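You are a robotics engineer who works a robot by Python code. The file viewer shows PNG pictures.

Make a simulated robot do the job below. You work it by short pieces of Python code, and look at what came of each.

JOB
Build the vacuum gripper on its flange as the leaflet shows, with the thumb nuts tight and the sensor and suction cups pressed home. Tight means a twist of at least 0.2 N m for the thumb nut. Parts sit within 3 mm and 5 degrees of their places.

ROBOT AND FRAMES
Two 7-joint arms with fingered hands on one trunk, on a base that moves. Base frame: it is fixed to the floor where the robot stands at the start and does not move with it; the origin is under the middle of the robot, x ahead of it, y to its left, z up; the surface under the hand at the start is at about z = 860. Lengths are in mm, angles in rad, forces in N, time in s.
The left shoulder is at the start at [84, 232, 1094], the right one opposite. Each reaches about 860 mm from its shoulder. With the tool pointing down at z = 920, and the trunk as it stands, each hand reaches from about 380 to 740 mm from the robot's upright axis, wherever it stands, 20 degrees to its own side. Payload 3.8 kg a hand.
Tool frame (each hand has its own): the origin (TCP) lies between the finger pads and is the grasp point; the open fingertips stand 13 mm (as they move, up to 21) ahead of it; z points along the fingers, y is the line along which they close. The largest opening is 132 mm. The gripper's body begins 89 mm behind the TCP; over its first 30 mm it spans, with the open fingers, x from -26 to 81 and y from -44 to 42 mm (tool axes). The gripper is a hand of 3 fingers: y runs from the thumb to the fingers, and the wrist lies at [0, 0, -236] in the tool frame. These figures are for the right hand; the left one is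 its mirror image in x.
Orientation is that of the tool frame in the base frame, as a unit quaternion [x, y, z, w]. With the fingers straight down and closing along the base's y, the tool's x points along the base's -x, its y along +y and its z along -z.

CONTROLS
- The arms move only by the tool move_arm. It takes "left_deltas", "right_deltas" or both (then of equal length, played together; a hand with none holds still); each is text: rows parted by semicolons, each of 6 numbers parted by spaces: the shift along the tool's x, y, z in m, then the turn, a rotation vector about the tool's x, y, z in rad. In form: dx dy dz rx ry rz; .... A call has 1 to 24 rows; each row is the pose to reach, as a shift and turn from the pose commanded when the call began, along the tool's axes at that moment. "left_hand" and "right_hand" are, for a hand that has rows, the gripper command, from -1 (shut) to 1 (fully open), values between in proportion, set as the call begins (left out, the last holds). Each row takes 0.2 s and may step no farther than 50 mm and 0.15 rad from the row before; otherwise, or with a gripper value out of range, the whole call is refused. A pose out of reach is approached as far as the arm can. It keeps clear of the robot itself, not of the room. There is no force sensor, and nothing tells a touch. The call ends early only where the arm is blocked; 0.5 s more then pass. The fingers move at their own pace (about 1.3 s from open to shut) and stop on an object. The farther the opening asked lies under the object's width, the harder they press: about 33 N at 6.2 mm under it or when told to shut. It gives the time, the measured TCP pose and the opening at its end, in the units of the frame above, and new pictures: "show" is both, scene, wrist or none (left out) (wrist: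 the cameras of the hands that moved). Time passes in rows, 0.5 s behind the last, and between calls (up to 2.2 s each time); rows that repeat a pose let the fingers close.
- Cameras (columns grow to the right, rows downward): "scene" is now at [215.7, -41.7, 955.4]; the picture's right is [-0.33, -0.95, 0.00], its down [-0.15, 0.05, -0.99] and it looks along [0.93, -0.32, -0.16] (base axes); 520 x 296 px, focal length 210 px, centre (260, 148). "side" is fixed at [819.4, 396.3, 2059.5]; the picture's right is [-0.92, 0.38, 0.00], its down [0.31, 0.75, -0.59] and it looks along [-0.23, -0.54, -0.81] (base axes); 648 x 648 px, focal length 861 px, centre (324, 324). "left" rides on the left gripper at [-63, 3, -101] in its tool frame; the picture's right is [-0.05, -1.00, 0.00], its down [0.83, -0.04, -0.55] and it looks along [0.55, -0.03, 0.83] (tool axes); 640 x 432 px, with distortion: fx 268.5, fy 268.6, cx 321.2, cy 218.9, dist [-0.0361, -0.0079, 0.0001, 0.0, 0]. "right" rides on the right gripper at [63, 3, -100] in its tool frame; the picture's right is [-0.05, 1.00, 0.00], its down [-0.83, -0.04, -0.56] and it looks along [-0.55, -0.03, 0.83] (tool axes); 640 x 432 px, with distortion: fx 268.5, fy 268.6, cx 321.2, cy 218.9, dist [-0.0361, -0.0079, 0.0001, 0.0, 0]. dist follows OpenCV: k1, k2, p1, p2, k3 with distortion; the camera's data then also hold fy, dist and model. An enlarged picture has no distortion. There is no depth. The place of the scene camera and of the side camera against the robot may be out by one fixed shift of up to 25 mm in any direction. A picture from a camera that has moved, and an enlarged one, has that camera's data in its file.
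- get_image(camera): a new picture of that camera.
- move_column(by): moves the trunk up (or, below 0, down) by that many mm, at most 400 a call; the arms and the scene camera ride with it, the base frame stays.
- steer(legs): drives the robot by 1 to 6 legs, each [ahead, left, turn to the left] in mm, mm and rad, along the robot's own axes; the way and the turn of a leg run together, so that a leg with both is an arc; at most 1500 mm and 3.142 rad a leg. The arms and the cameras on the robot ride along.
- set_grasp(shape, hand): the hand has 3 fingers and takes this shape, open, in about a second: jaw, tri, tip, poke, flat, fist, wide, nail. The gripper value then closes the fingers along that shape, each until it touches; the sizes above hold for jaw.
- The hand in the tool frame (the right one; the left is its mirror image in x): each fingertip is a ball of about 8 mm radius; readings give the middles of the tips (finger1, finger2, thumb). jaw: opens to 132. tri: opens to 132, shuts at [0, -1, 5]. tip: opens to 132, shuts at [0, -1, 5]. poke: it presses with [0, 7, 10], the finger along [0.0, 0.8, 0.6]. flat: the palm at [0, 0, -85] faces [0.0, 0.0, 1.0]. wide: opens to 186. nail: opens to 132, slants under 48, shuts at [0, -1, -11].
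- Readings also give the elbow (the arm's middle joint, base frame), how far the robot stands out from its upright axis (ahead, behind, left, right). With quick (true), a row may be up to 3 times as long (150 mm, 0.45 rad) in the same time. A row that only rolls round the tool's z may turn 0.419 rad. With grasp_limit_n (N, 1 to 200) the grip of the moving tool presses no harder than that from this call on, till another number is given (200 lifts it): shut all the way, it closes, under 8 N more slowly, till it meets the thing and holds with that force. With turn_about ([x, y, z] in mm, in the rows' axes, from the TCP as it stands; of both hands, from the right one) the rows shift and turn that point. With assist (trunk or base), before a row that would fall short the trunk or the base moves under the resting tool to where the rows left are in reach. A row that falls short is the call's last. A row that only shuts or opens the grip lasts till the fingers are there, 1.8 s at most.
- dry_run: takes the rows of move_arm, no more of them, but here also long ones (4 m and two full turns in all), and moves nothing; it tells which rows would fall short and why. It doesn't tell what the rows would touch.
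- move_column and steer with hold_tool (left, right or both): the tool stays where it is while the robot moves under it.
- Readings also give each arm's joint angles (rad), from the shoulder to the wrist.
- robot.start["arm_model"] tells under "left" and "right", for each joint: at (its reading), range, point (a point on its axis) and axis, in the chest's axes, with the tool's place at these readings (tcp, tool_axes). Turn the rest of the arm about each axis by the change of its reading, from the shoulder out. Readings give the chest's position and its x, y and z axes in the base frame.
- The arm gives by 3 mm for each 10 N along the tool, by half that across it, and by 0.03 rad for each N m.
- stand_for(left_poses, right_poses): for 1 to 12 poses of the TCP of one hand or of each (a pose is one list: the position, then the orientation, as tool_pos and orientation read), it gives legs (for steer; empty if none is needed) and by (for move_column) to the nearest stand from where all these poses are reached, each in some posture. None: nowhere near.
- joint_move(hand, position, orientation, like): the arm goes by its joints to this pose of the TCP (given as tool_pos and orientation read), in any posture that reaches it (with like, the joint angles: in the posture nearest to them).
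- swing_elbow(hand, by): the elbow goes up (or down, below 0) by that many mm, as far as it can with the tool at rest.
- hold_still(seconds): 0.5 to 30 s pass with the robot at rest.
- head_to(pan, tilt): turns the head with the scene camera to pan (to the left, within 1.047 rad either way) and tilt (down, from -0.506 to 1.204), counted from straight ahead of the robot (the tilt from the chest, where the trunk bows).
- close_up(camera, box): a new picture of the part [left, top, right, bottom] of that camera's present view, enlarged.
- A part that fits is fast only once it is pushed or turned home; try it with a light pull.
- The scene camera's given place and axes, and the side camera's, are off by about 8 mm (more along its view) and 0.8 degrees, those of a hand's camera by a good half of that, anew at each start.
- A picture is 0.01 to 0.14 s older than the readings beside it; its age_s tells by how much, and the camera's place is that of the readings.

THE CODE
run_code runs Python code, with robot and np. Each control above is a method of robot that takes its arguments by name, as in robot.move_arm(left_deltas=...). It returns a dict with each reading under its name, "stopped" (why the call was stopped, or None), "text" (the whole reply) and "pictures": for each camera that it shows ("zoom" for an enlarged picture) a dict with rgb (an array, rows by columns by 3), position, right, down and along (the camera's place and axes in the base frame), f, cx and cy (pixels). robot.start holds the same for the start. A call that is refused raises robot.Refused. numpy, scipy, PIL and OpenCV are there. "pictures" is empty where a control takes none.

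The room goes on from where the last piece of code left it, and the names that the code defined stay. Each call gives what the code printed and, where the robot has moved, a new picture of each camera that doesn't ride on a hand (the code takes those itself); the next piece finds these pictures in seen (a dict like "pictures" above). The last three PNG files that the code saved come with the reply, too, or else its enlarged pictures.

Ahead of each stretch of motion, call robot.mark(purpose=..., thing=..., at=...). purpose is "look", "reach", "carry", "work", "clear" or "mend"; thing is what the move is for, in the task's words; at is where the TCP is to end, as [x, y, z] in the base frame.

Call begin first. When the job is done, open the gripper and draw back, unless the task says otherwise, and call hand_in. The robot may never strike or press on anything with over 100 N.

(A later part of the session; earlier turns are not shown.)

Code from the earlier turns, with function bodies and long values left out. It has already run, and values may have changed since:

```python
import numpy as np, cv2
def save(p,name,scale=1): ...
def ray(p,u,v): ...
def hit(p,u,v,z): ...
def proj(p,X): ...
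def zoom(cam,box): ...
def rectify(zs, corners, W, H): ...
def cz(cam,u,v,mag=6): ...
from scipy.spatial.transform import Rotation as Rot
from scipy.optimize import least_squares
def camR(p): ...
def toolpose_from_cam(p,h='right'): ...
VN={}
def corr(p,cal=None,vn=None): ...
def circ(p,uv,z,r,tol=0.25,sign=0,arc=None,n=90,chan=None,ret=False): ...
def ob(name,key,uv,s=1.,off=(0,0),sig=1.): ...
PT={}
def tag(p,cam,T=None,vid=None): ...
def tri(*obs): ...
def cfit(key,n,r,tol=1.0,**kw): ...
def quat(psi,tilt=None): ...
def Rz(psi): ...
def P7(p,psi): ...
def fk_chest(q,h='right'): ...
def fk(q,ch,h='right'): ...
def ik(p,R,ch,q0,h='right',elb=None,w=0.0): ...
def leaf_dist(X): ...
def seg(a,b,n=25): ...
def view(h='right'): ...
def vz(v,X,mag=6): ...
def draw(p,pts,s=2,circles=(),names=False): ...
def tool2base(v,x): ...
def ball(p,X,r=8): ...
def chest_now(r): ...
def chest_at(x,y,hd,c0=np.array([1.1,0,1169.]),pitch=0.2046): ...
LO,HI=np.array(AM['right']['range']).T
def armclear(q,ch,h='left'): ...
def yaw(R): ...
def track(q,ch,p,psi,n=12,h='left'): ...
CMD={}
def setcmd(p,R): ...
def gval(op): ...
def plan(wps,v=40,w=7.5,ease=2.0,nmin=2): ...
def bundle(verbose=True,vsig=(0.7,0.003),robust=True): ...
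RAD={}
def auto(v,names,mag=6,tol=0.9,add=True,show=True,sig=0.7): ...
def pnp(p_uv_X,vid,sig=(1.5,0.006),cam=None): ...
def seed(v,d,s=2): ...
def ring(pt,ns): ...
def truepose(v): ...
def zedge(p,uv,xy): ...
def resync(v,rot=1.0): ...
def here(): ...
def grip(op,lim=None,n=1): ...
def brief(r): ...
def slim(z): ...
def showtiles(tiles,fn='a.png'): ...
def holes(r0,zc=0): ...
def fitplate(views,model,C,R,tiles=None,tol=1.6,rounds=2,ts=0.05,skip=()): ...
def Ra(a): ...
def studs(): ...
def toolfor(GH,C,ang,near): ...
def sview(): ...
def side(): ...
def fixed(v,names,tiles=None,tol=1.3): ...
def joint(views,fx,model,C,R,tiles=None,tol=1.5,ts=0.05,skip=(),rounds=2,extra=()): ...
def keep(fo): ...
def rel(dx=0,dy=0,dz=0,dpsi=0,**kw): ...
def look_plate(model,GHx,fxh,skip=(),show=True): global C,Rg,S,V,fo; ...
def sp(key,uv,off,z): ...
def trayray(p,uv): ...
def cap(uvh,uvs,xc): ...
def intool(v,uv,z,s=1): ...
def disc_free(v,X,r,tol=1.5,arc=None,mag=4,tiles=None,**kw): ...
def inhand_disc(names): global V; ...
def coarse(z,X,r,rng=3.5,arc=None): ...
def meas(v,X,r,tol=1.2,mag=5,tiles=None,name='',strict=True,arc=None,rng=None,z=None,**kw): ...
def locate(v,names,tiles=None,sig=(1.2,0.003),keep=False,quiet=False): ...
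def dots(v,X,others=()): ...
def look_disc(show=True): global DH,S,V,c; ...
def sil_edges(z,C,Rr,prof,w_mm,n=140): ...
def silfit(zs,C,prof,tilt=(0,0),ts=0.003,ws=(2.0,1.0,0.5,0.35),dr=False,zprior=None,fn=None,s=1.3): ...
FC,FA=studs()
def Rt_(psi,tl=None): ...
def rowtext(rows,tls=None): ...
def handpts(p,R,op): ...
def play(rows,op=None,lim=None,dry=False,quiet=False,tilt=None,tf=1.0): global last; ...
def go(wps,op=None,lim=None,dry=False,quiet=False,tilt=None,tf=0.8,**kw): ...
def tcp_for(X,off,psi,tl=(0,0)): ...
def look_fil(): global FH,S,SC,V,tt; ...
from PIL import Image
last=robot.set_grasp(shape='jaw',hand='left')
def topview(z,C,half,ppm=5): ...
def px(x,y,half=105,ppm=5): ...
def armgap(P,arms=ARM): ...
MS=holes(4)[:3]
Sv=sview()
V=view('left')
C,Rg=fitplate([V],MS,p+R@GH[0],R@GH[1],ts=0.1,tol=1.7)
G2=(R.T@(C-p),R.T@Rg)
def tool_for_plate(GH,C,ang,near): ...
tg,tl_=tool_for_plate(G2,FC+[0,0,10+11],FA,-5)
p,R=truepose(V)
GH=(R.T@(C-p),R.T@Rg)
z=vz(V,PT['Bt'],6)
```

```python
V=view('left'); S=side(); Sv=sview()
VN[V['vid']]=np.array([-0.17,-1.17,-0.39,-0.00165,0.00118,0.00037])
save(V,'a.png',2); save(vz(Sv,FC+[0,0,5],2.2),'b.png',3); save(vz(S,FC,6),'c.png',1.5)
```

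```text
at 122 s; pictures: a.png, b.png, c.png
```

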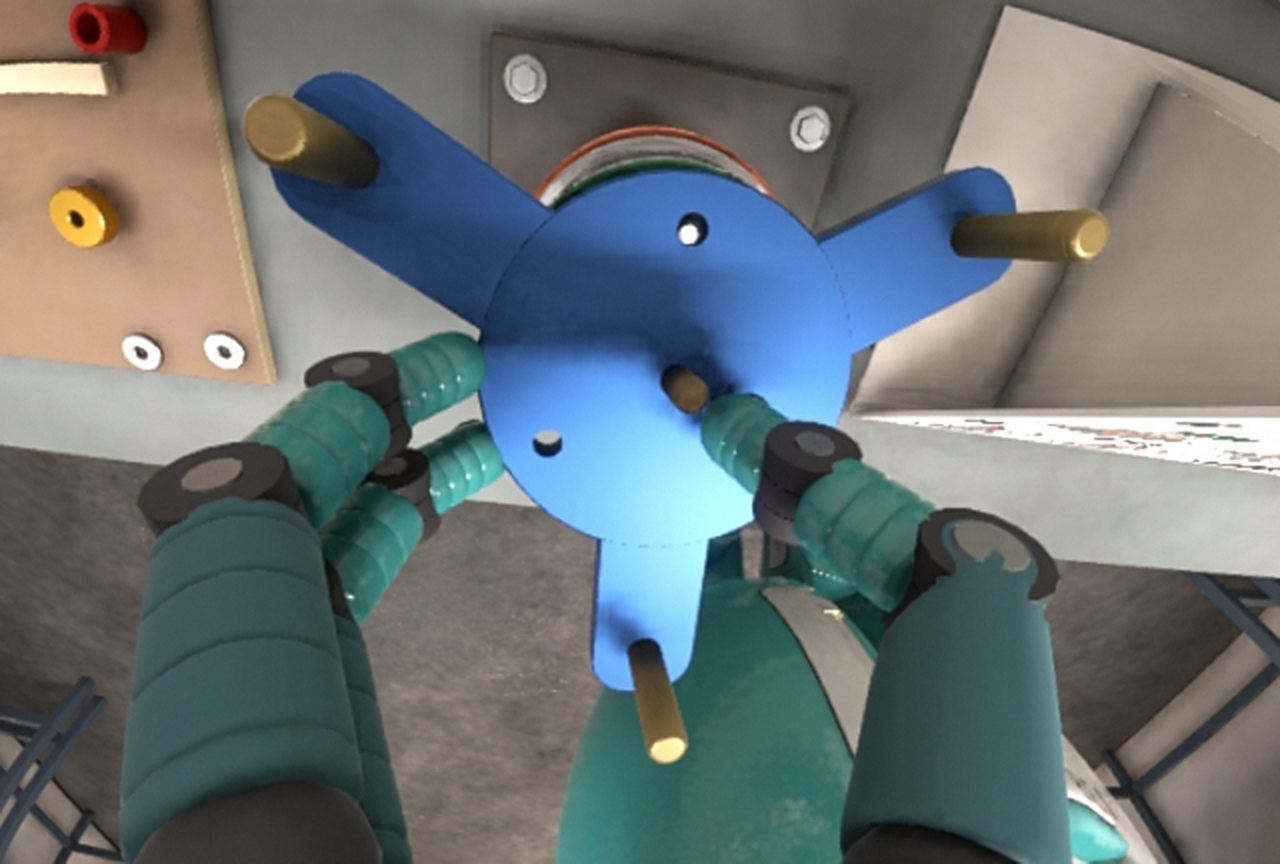

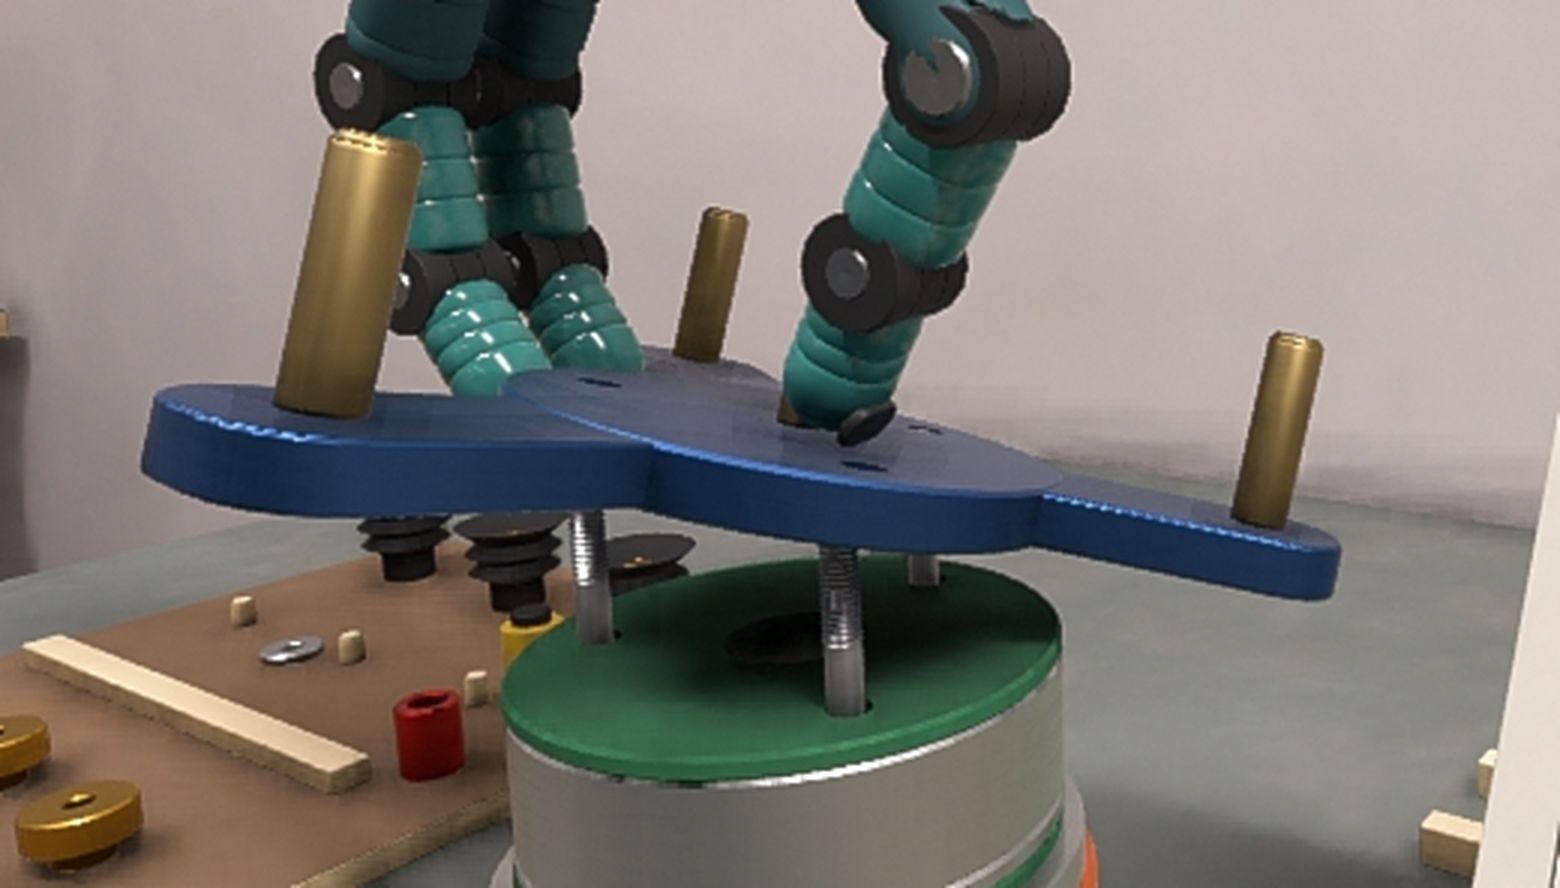

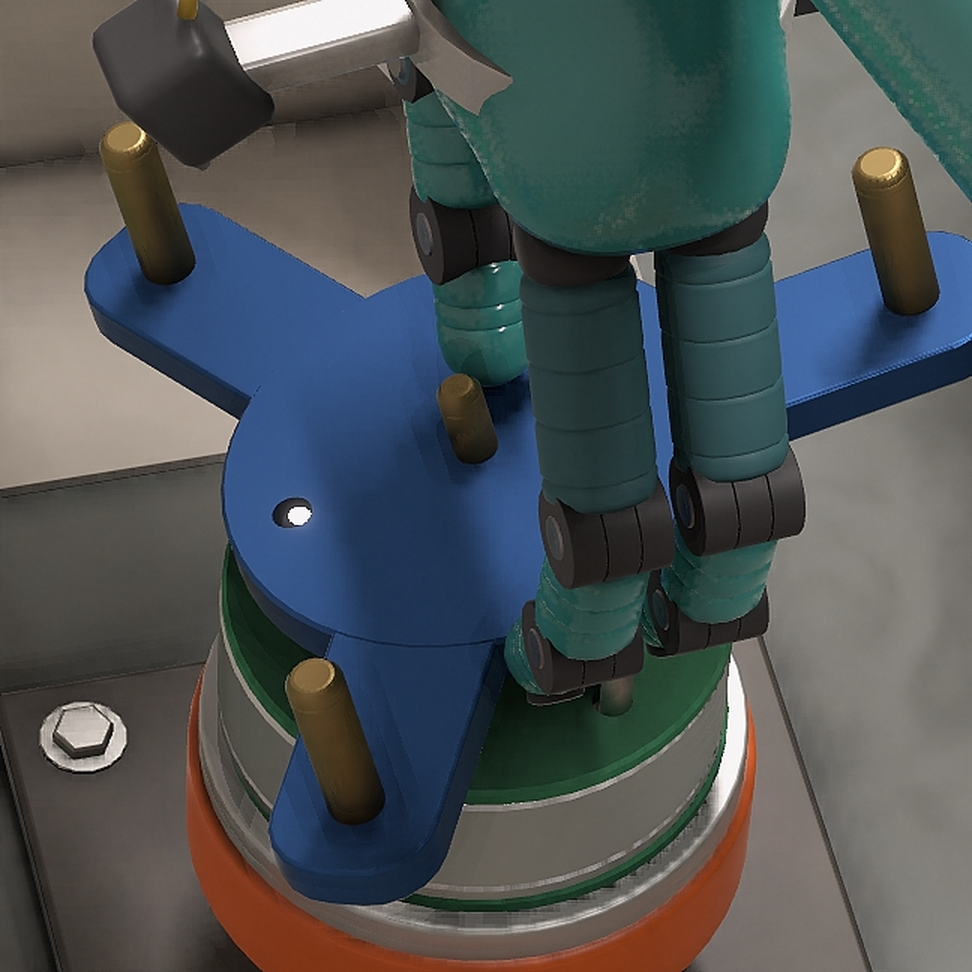

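```python
pol=lambda r,a,z=0: np.array([r*np.cos(np.radians(a)),r*np.sin(np.radians(a)),z])
SPM={'hB':pol(34,0),'hC':pol(34,120),'hA':pol(34,240),'pc':pol(80,60,32.3),'pa':pol(80,180,32.3),'pb':pol(80,300,32.3),'p0':pol(0,0,15.7)}
zS=vz(S,FC,6); zC=vz(Sv,FC+[0,0,5],2.2)
obs=[(V,(692.5,229),2,'hB',.3),(V,(547,443),2,'hC',.3),(V,(274,130),2,'pc',.6),(V,(1092,237),2,'pb',.6),(V,(667,749),2,'pa',.6),(V,(688,394),2,'p0',.6),
     (zS,(292,513),1.5,'hB',1),(zS,(311,675),1.5,'pc',1),(zS,(125,136),1.5,'pb',1),(zS,(880,161),1.5,'pa',1),(zS,(457,386),1.5,'p0',1)]
def fitsp(obs,C,Rg):
    def f(e):
        Rr=Rot.from_rotvec(e[3:]).as_matrix()@Rg
        return np.concatenate([(proj(corr(p),C+e[:3]+Rr@SPM[n])-((np.array(uv)+0.5)/s))/sg for p,uv,s,n,sg in obs])
    s=least_squares(f,np.zeros(6),x_scale=[1,1,1,.01,.01,.01]); print(s.fun.round(1)); return C+s.x[:3],Rot.from_rotvec(s.x[3:]).as_matrix()@Rg
C,Rg=fitsp(obs,FC+[0,0,5],Rot.from_euler('z',np.radians(FA)).as_matrix())
print(C-FC,Rg[:,2],np.degrees(np.arccos(Rg[2,2])))
for h,s in(('hB','Bt'),('hC','Ct'),('hA','At')): print(h,'tip in the hole frame (bottom at z=0)',Rg.T@(PT[s]-C)-SPM[h]+[0,0,10])
p,R=truepose(V)
for t in last['left_fingertips']: X=p+R@np.array(t); x=Rg.T@(X-C); print('tip',x,np.hypot(*x[:2]))
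save(draw(zC,[C+Rg@x for x in SPM.values()]+['At','Bt','Ct'],3),'a.png')
```

```text
[ 0.6 -0.2 -0.3  1.8 -0.6 -0.3 -0.9  0.   0.1  0.1  3.5  3.8 -1.3 -0.9  0.   1.6 -0.8  1.5 -1.   3.2 -1.   0.3]
[ 1.96 -2.51  8.47] [ 0.2  -0.16  0.97] 14.849038178955952
hB tip in the hole frame (bottom at z=0) [-1.23  0.4   8.7 ]
hC tip in the hole frame (bottom at z=0) [ 1.48  1.11 -6.39]
hA tip in the hole frame (bottom at z=0) [-1.3   1.61  0.74]
tip [ 2.93 49.74 -3.28] 49.83084786366702
tip [-20.4   44.1   -6.86] 48.59235441636996
tip [ -7.42 -13.1    8.38] 15.054946448845401
at 122 s; pictures: a.png
```

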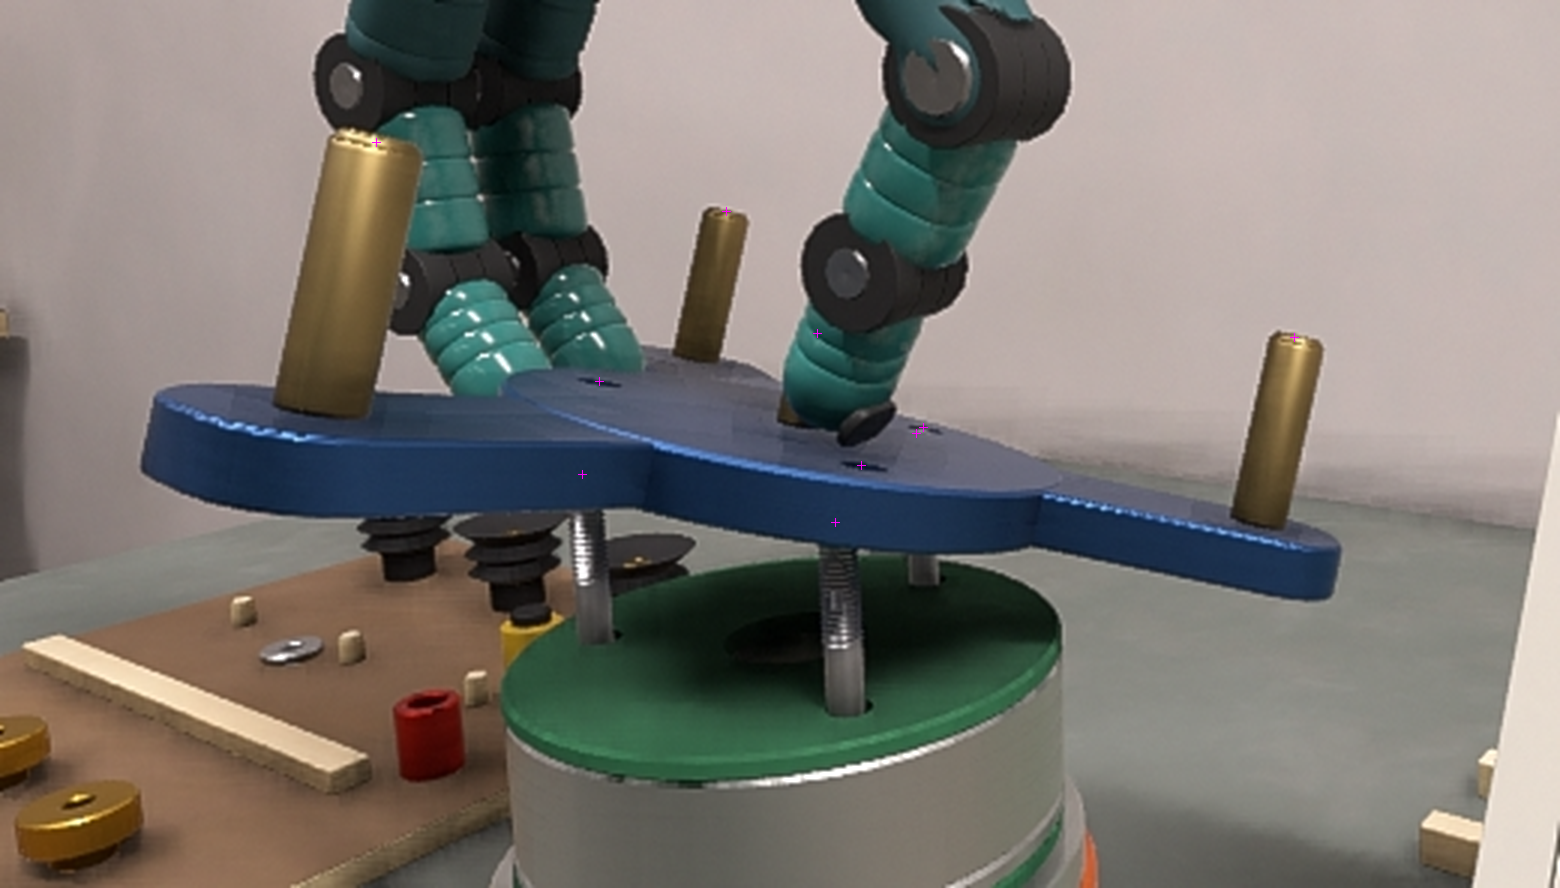

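```python
robot.mark(purpose='mend',thing='spider',at=[413,-359,1027])
h=here()
play([h+[0,1,2,0],h+[0,1,5,0],h+[0,0.5,7.5,0],h+[0,0,8.5,0]],op=108,tilt=(0,0))
V=view('left'); S=side(); Sv=sview(); locate(V,['e1','e2','w1','w2','n1','sl1'])
save(V,'a.png',2); save(vz(Sv,FC+[0,0,-5],2.2),'b.png',3)
```

```text
t 123.4 pos [412.4, -361.0, 1028.6] cmd [ 412.9 -359.1 1026.9] psi -5.7/-5.5 lean [ 2. -0.] open 110.2 tips [[-11.9, 62.3, 4.3], [11.9, 61.8, 5.1], [0.1, -63.1, 3.5]]
   q [ 1.61  1.71 -1.16  2.43 -1.24  1.5  -0.16] elbow [365.8, -68.2, 1275.3] leaf 205  
located ['e1', 'e2', 'w1', 'w2', 'n1', 'sl1'] corr [ 1.15 -1.31 -0.23] [-1.65  0.79 -0.63] rms 0.23 pos [ 413.53 -361.53 1027.42] psi -5.71 lean [-1.78 -0.95] cmd [ 412.89 -359.14 1026.92   -5.48]
at 123 s; pictures: scene, side, a.png, b.png
```

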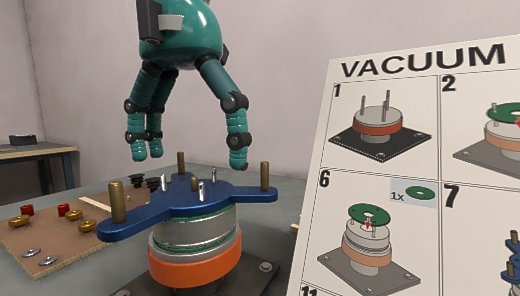

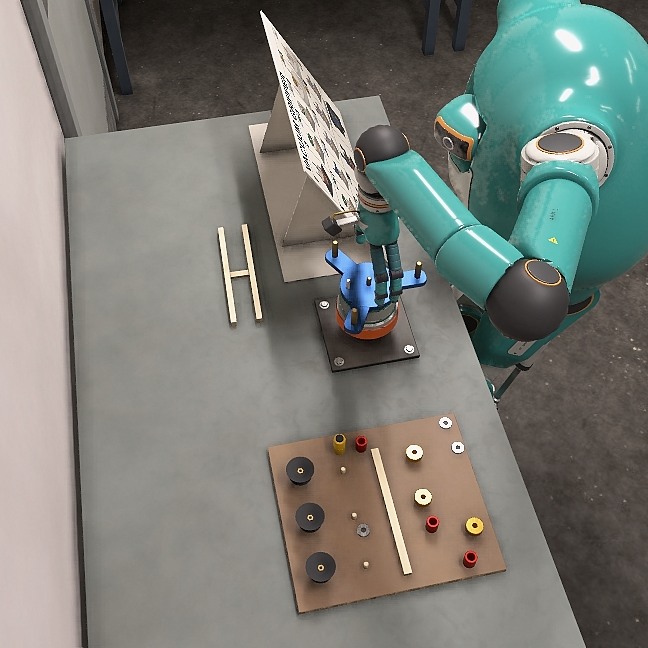

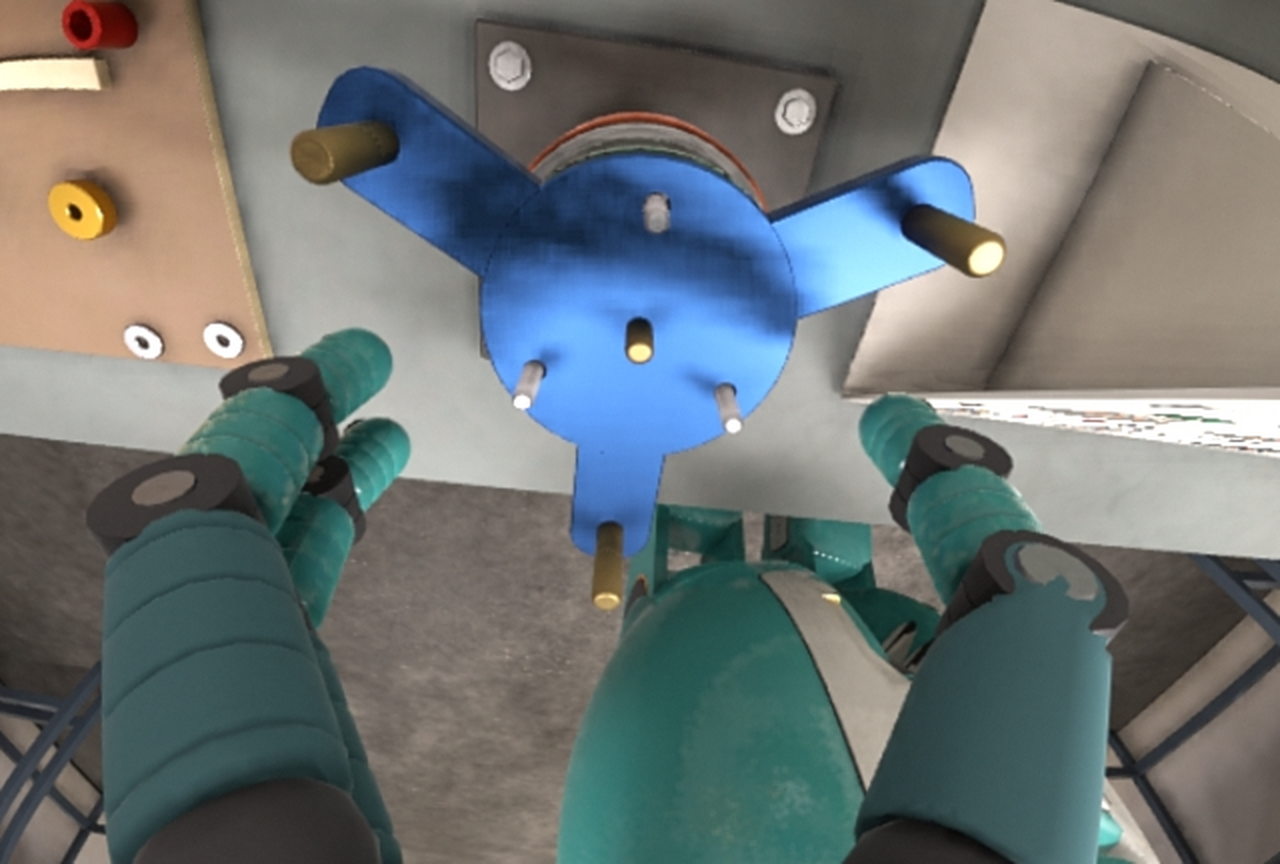

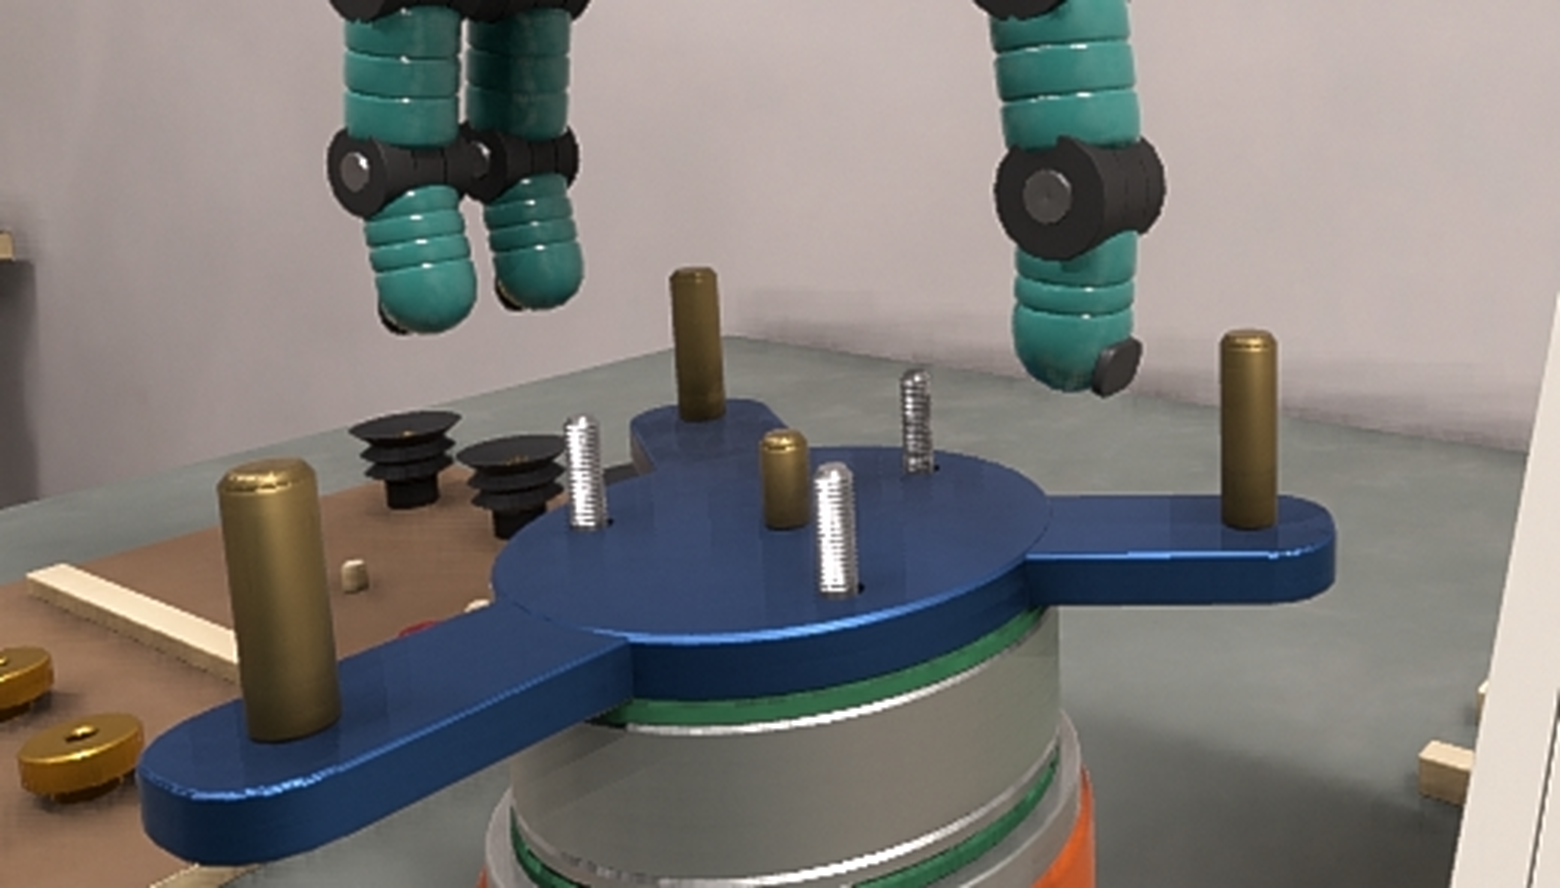

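```python
tl=[]; 
C0=np.r_[FC[:2],985.3]; Rg=Rot.from_euler('z',np.radians(FA)).as_matrix()
for n,k,r in(('Pa','pa',3.5),('Pb','pb',3.5),('Pc','pc',3.5),('P0','p0',2.7)):
    X=C0+Rg@SPM[k]
    for v in (V,S):
        m=meas(v,X,r,tiles=tl,name=n,strict=False,mag=6,rng=2.5)
        if m: print(n,v['cam'],m['C'],m['r'],m['res'])
showtiles(tl)
```

```text
Pa left [ 339.63 -347.57 1017.6 ] 3.7053761137717696 0.06981661398778938
Pa side [ 339.24 -347.71 1017.6 ] 3.4795294773906464 0.0707803572742356
Pb left [ 444.26 -438.45 1017.6 ] 3.2531035681325493 0.017667001705053753
Pb side [ 443.99 -438.42 1017.6 ] 3.378952818511616 0.09886452457739003
Pc left [ 470.27 -301.29 1017.6 ] 3.585383978570125 0.08091138854614721
Pc side [ 469.68 -302.49 1017.6 ] 3.4221321108661615 0.09541116838973962
P0 left [ 417.66 -362.7  1001.  ] 2.7938770313761547 0.0696662028341768
P0 side [ 417.49 -362.53 1001.  ] 2.66649471334928 0.06757459515834863
at 123 s; pictures: a.png
```

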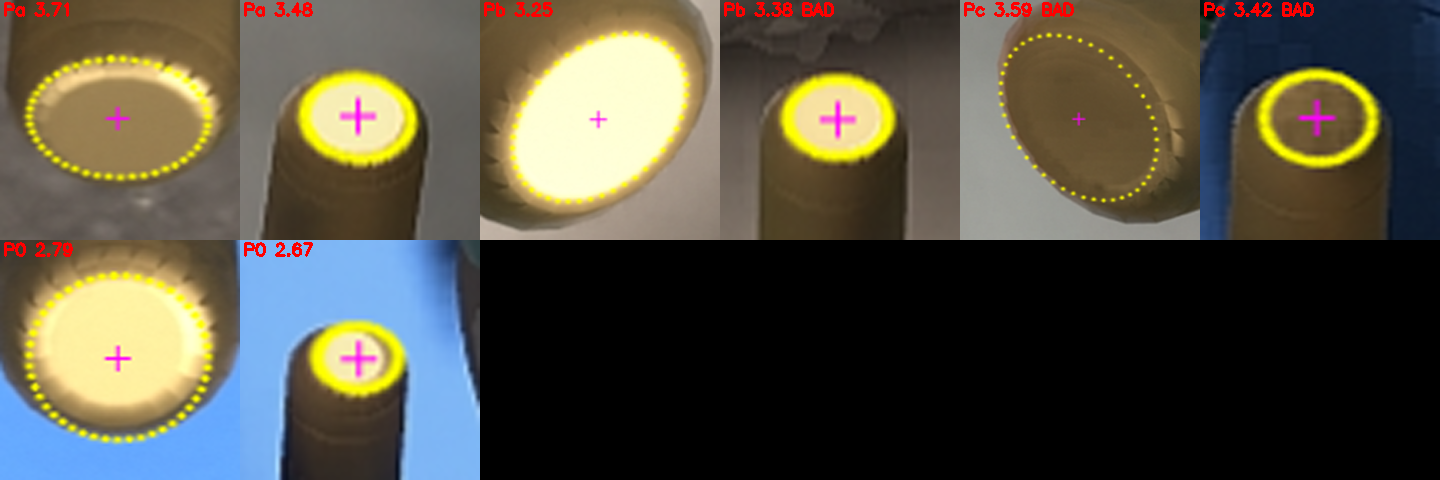

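```python
SPC=np.array([417.7,-362.6,985.3])
for n,k in(('Pa','pa'),('Pb','pb'),('Pc','pc'),('P0','p0')): PT[n]=SPC+Rg@SPM[k]
RAD.update(Pa=3.25,Pb=3.25,Pc=3.25,P0=2.25)
q0=np.array(last['left_joint angles']); print(LO,HI)
T={'w1':(*PT['w1'][:2],866),'w2':(*PT['w2'][:2],866),'w3':(*PT['w3'][:2],866),'n3':(*PT['n3'][:2],886),'sl3':(*PT['sl3'][:2],888),'cup1':(*PT['cup1'][:2],900),'cup3':(*PT['cup3'][:2],900),
   'A':(*PT['At'][:2],1005),'B':(*PT['Bt'][:2],1005),'C':(*PT['Ct'][:2],1005),'Pa':(*PT['Pa'][:2],1005),'PaH':(*PT['Pa'][:2],1070),'Pb':(*PT['Pb'][:2],1005)}
for b in [(-20,-380,-0.413),(-10,-370,-0.413),(-30,-400,-0.413),(20,-400,-0.2),(0,-410,-0.25)]:
    ch=chest_at(*b); sh=fk(q0,ch,'left')[2][0]; print(b,'shoulder',sh.round(0))
    qq,e,el=track(q0,ch,np.array([430,-330,1050]),0)
    out=[]
    for n,p in T.items():
        q,e,el=track(qq,ch,np.array(p),20); out.append('%s q4 %.2f q6 %.2f q7 %.2f%s'%(n,q[3],q[5],q[6],' ERR%.0f'%e if e>0.5 else ''))
    print('   '+' | '.join(out))
Image.fromarray(np.zeros((8,8,3),np.uint8)).save('a.png')
```

```text
[-1.15 -0.4  -2.57  0.03 -2.86 -2.01 -3.  ] [2.97 2.57 2.57 2.51 2.86 2.01 3.  ]
(-20, -380, -0.413) shoulder [  69. -229. 1165.]
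   w1 q4 2.41 q6 1.04 q7 0.04 | w2 q4 2.37 q6 0.95 q7 -0.15 | w3 q4 1.55 q6 1.12 q7 -0.74 | n3 q4 2.04 q6 0.91 q7 -0.76 | sl3 q4 1.85 q6 0.93 q7 -0.95 | cup1 q4 1.40 q6 1.33 q7 -0.58 | cup3 q4 1.02 q6 1.33 q7 -1.05 | A q4 2.13 q6 1.54 q7 0.53 | B q4 1.99 q6 1.55 q7 0.32 | C q4 2.21 q6 1.52 q7 0.41 | Pa q4 2.39 q6 1.50 q7 0.67 | PaH q4 2.32 q6 1.60 q7 0.63 | Pb q4 1.85 q6 1.57 q7 0.41
(-10, -370, -0.413) shoulder [  79. -219. 1165.]
   w1 q4 2.45 q6 1.05 q7 0.10 | w2 q4 2.41 q6 0.96 q7 -0.08 | w3 q4 1.61 q6 1.11 q7 -0.69 | n3 q4 2.10 q6 0.90 q7 -0.72 | sl3 q4 1.91 q6 0.92 q7 -0.91 | cup1 q4 1.46 q6 1.33 q7 -0.53 | cup3 q4 1.11 q6 1.31 q7 -0.99 | A q4 2.14 q6 1.54 q7 0.57 | B q4 2.00 q6 1.55 q7 0.37 | C q4 2.23 q6 1.52 q7 0.46 | Pa q4 2.39 q6 1.50 q7 0.72 | PaH q4 2.32 q6 1.59 q7 0.68 | Pb q4 1.86 q6 1.56 q7 0.44
(-30, -400, -0.413) shoulder [  59. -249. 1165.]
   w1 q4 2.37 q6 1.00 q7 -0.06 | w2 q4 2.31 q6 0.93 q7 -0.25 | w3 q4 1.47 q6 1.12 q7 -0.83 | n3 q4 1.96 q6 0.91 q7 -0.85 | sl3 q4 1.76 q6 0.94 q7 -1.04 | cup1 q4 1.33 q6 1.34 q7 -0.65 | cup3 q4 0.88 q6 1.35 q7 -1.15 | A q4 2.14 q6 1.54 q7 0.47 | B q4 1.99 q6 1.55 q7 0.27 | C q4 2.21 q6 1.52 q7 0.33 | Pa q4 2.40 q6 1.50 q7 0.60 | PaH q4 2.33 q6 1.61 q7 0.56 | Pb q4 1.87 q6 1.57 q7 0.36
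(20, -400, -0.2) shoulder [  75. -234. 1165.]
   w1 q4 2.40 q6 1.16 q7 0.02 | w2 q4 2.36 q6 1.08 q7 -0.16 | w3 q4 1.53 q6 1.23 q7 -0.72 | n3 q4 2.03 q6 1.02 q7 -0.73 | sl3 q4 1.84 q6 1.05 q7 -0.91 | cup1 q4 1.37 q6 1.40 q7 -0.58 | cup3 q4 0.99 q6 1.40 q7 -1.04 | A q4 2.11 q6 1.54 q7 0.51 | B q4 1.96 q6 1.56 q7 0.31 | C q4 2.19 q6 1.54 q7 0.40 | Pa q4 2.37 q6 1.51 q7 0.66 | PaH q4 2.30 q6 1.58 q7 0.61 | Pb q4 1.83 q6 1.56 q7 0.39
(0, -410, -0.25) shoulder [  63. -247. 1165.]
   w1 q4 2.36 q6 1.11 q7 -0.05 | w2 q4 2.31 q6 1.04 q7 -0.23 | w3 q4 1.46 q6 1.22 q7 -0.79 | n3 q4 1.97 q6 1.00 q7 -0.80 | sl3 q4 1.77 q6 1.03 q7 -0.97 | cup1 q4 1.31 q6 1.39 q7 -0.64 | cup3 q4 0.87 q6 1.41 q7 -1.12 | A q4 2.11 q6 1.54 q7 0.47 | B q4 1.96 q6 1.56 q7 0.27 | C q4 2.18 q6 1.54 q7 0.34 | Pa q4 2.37 q6 1.51 q7 0.60 | PaH q4 2.30 q6 1.60 q7 0.56 | Pb q4 1.83 q6 1.57 q7 0.36
at 123 s; pictures: a.png
```

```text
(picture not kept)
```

```python
robot.mark(purpose='clear',thing='spider',at=[413,-359,1055])
rel(0,0,28,v=25)
robot.mark(purpose='reach',thing='washer',at=[380,-142,866])
r0=last
last=robot.steer(legs=[[-88,93,0]]); print(last['stopped'],last['robot x, y, heading']); 
last=robot.set_grasp(shape='nail',hand='left'); CMD['open']=132
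brief(last); print(last['chest position'])
V=view('left'); save(draw(V,['w1','w2','n1','n2','n3','sl1','sl2','e2','e3','Pc','w3'],2,names=True),'a.png')
```

```text
t 124.4 pos [412.8, -362.0, 1057.5] cmd [ 412.9 -359.1 1054.9] psi -5.5/-5.5 lean [-2. -2.] open 110.2 tips [[-11.9, 62.3, 4.3], [11.9, 61.8, 5.1], [0.1, -63.1, 3.5]]
   q [ 1.66  1.71 -1.11  2.39 -1.16  1.57 -0.17] elbow [364.9, -68.6, 1281.9] leaf 225  
None [-10.1, -379.5, -0.411]
t 127.3 pos [368.0, -242.6, 1057.3] cmd [ 412.9 -359.1 1054.9] psi -5.4/-5.5 lean [-2. -2.] open 131.9 tips [[-11.5, 74.0, 5.4], [12.5, 74.1, 4.9], [-0.5, -75.4, 4.2]]
   q [ 1.66  1.71 -1.11  2.39 -1.16  1.57 -0.17] elbow [319.5, 50.1, 1279.6] leaf 325  
[-20.5, -377.1, 1172.5]
at 127 s; pictures: scene, side, a.png
```

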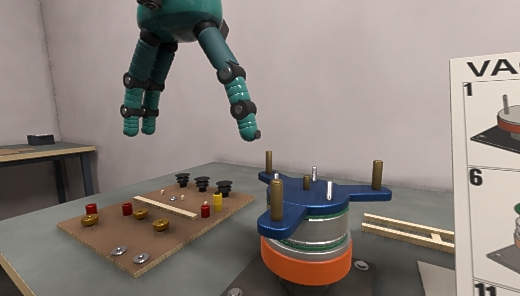

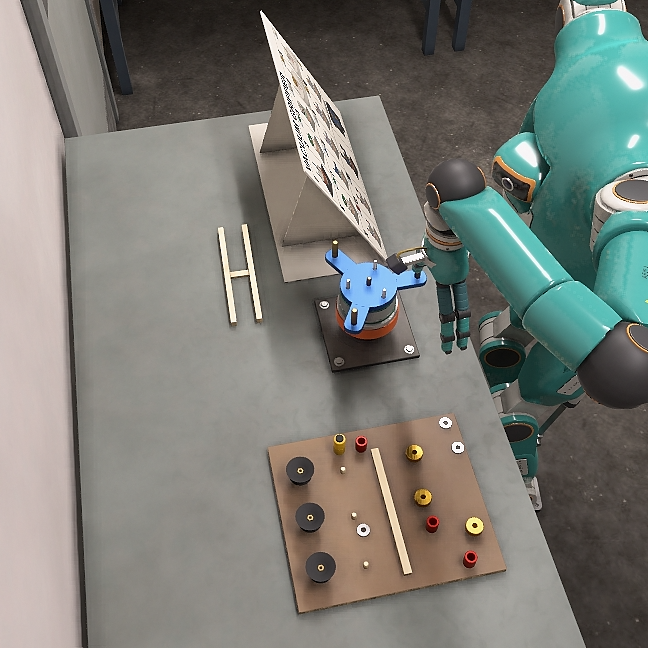

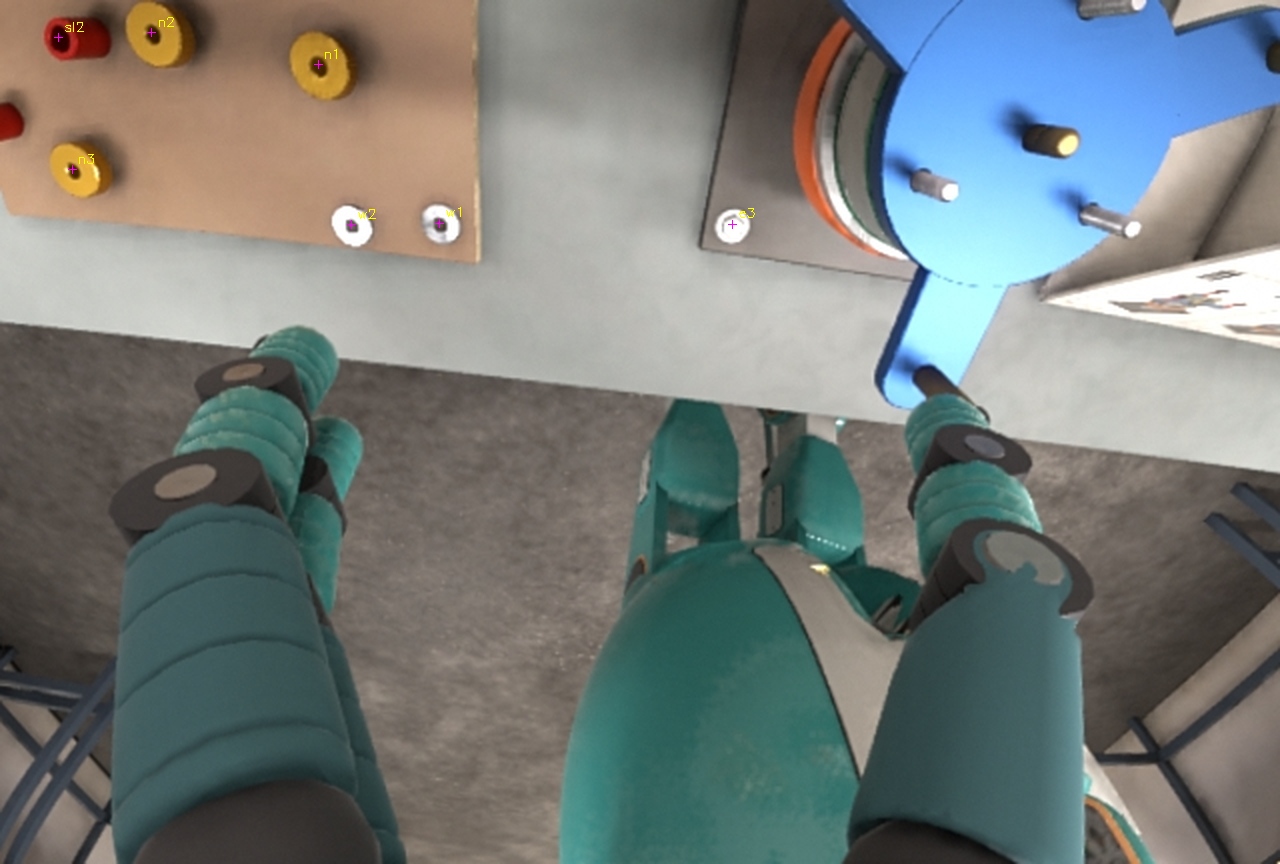

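```python
tl=[]; locate(V,['w1','w2','n1','n2','n3','sl2','e3','Ct','At'],tl)
p,R=truepose(V); setcmd(p,Rz(CMD['psi']+0.1)); CMD['psi']+=0.1; print(here())
Vc=corr(V)
TC=[hit(Vc,479/2,262/2,870.3),hit(Vc,5/2,213/2,870.3),hit(Vc,476/2,0,870.3)]; print(TC)
S=side(); z=vz(S,np.array([500,-60,872]),2.4)
im=topview(z,np.array([510,-55,871]),185,3); save(im,'a.png')
showtiles(tl,'b.png')
```

```text
located ['w1', 'w2', 'n1', 'n2', 'n3', 'sl2', 'Ct', 'At'] corr [ 0.79  0.15 -0.17] [-0.43 -0.38  0.51] rms 0.46 pos [ 369.97 -242.02 1055.94] psi -5.60 lean [-1.64 -0.75] cmd [ 412.89 -359.14 1054.92   -5.48]
[ 369.97 -242.02 1055.94   -5.38]
[array([ 359.2 , -157.32,  870.3 ]), array([407.59, 100.16, 870.3 ]), array([ 471.02, -178.66,  870.3 ])]
at 127 s; pictures: a.png, b.png
```

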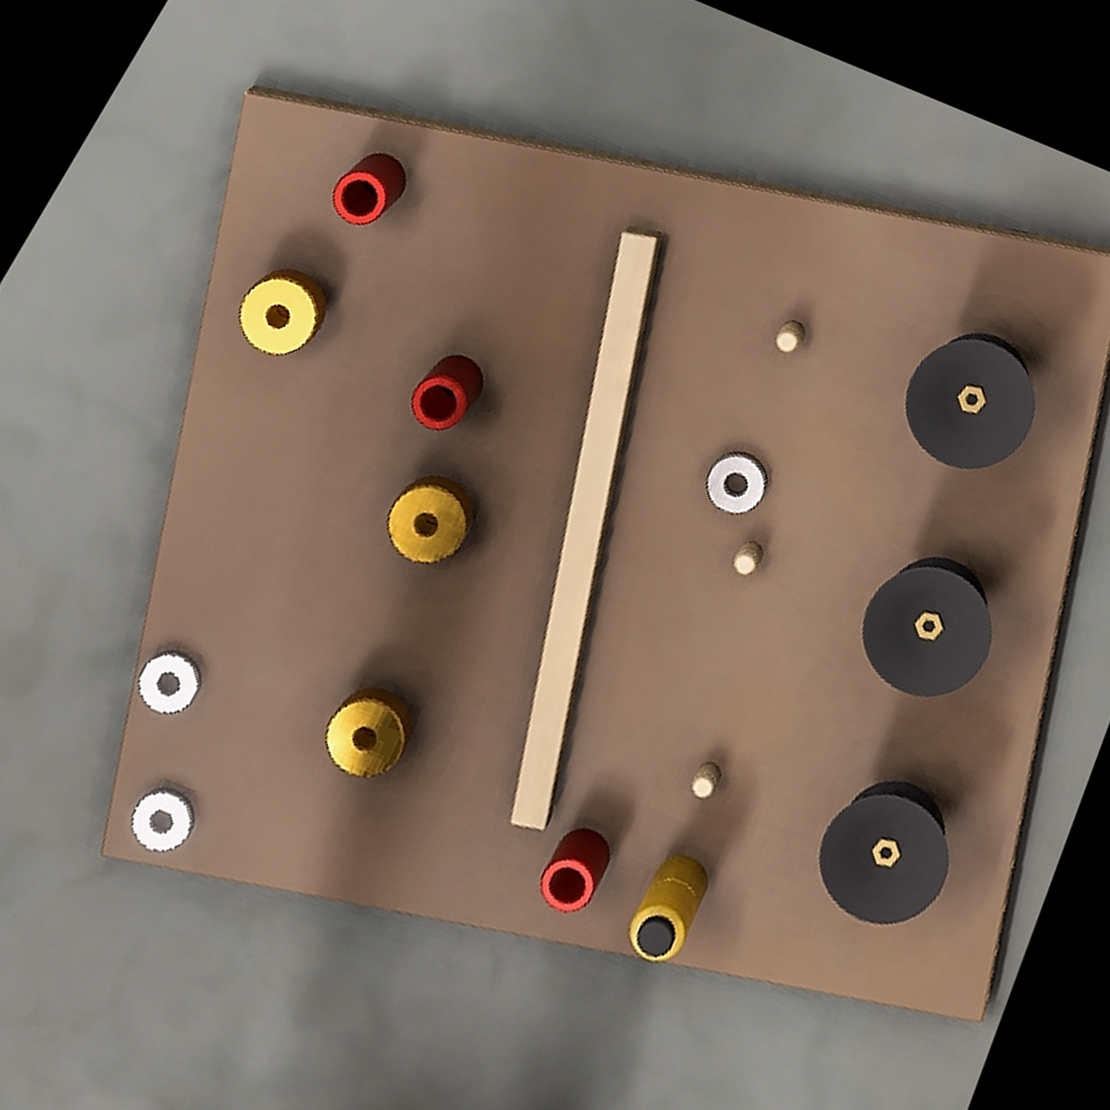

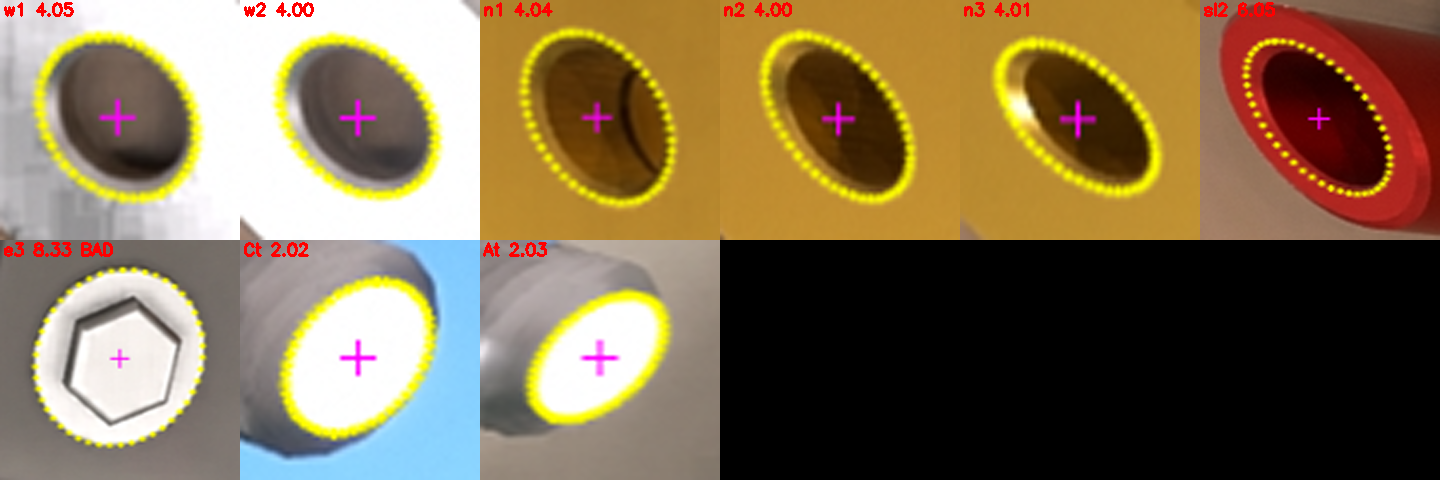

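```python
w=PT['w1']
wps=[(374,-205,1025,10),(379,-155,935,42),(w[0],w[1],879,55)]
go(wps,op=30,lim=5)
V=view('left'); Sv=sview(); tl=[]; locate(V,['w1','w2','n1','n2','sl1','e3','e2'],tl)
p,R=truepose(V); print('washer in tool',R.T@(w-p))
save(draw(vz(V,p+[0,0,2],2.5),[p+R@np.array([0,0,-4]),'w1'],2),'a.png'); save(vz(Sv,w+[0,0,20],4),'b.png',2.5)
```

```text
t 130.0 pos [380.4, -141.6, 881.5] cmd [ 379.9 -142.6  879. ] psi 55.0/55.0 lean [ 1. -2.] open 31.6 tips [[-11.6, 22.8, -10.5], [11.9, 23.1, -11.3], [0.5, -24.1, -11.5]]
   q [ 1.17  1.9  -1.41  2.42 -1.67  1.06  0.64] elbow [268.9, 95.6, 1265.8] leaf 362  
Traceback (most recent call last):
  File "code108", line 4, in <module>
    V=view('left'); Sv=sview(); tl=[]; locate(V,['w1','w2','n1','n2','sl1','e3','e2'],tl)
  File "code16", line 5, in view
    return tag(p,h,toolpose_from_cam(p,h),'v%d'%nv[0])
                   ~~~~~~~~~~~~~~~~~^^^^^
  File "code10", line 16, in toolpose_from_cam
    R=camR(p)@TC[h][0].T; return np.array(p['position'])-R@TC[h][1],R
              ~~^^^
TypeError: list indices must be integers or slices, not str
at 130 s; pictures: scene, side
```

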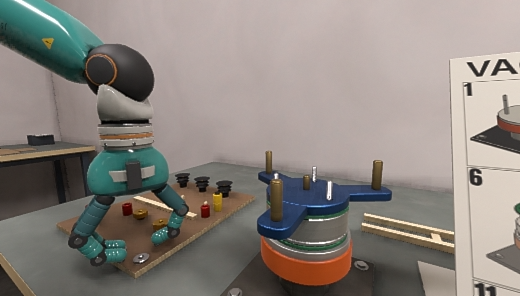

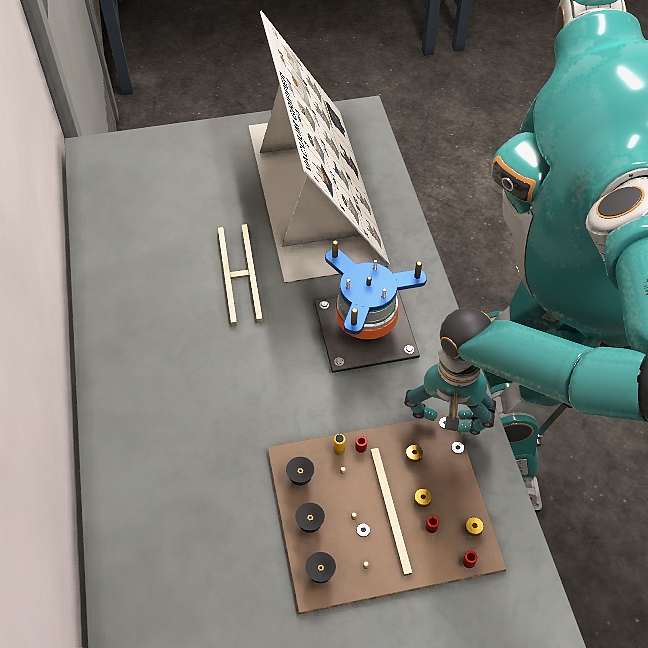

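```python
TRAYC=TC
p_,R_=V['T']; TC={'left':(R_.T@camR(V),R_.T@(np.array(V['position'])-p_))}; print(TC)
import types
used=set()
for n,f in list(globals().items()):
    if isinstance(f,types.FunctionType):
        def names(c):
            s=set(c.co_names)
            for k in c.co_consts:
                if isinstance(k,types.CodeType): s|=names(k)
            return s
        used|={k for k in names(f.__code__) if k in globals() and not isinstance(globals()[k],(types.FunctionType,types.ModuleType,type))}
print(sorted(used))
w=PT['w1']
V=view('left'); Sv=sview(); tl=[]; locate(V,['w1','w2','n1','n2','sl1','e3','e2'],tl)
p,R=truepose(V); print('washer in tool',R.T@(w-p))
save(draw(vz(V,p+[0,0,2],2.5),[p+R@np.array([0,0,-4]),'w1'],2),'a.png'); save(vz(Sv,w+[0,0,20],4),'b.png',2.5)
```

```text
{'left': (array([[-0.05,  0.83,  0.55],
       [-1.  , -0.04, -0.03],
       [ 0.  , -0.56,  0.83]]), array([ -61.5 ,    4.19, -101.82]))}
['AM', 'BL', 'C', 'CAL', 'CMD', 'DH', 'EXTRA', 'FA', 'FC', 'FH', 'HI', 'LASTVN', 'LEVEL', 'LO', 'OBS', 'PF', 'PT', 'RAD', 'Rg', 'S', 'SC', 'SPM', 'T', 'TC', 'TILT', 'TL', 'TR', 'V', 'VERT', 'VN', 'VS', 'Z', 'c', 'fo', 'k', 'last', 'nv', 'r_', 'robot', 'tt', 'x', 'zS']
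located ['w1', 'w2', 'n1', 'e2'] corr [-0.46 -0.38 -0.06] [ 0.24 -0.5  -1.04] rms 0.11 pos [ 382.02 -140.14  879.42] psi 54.80 lean [ 3.   -1.19] cmd [ 379.89 -142.64  879.     55.  ]
washer in tool [3.28 0.32 5.38]
at 130 s; pictures: a.png, b.png
```

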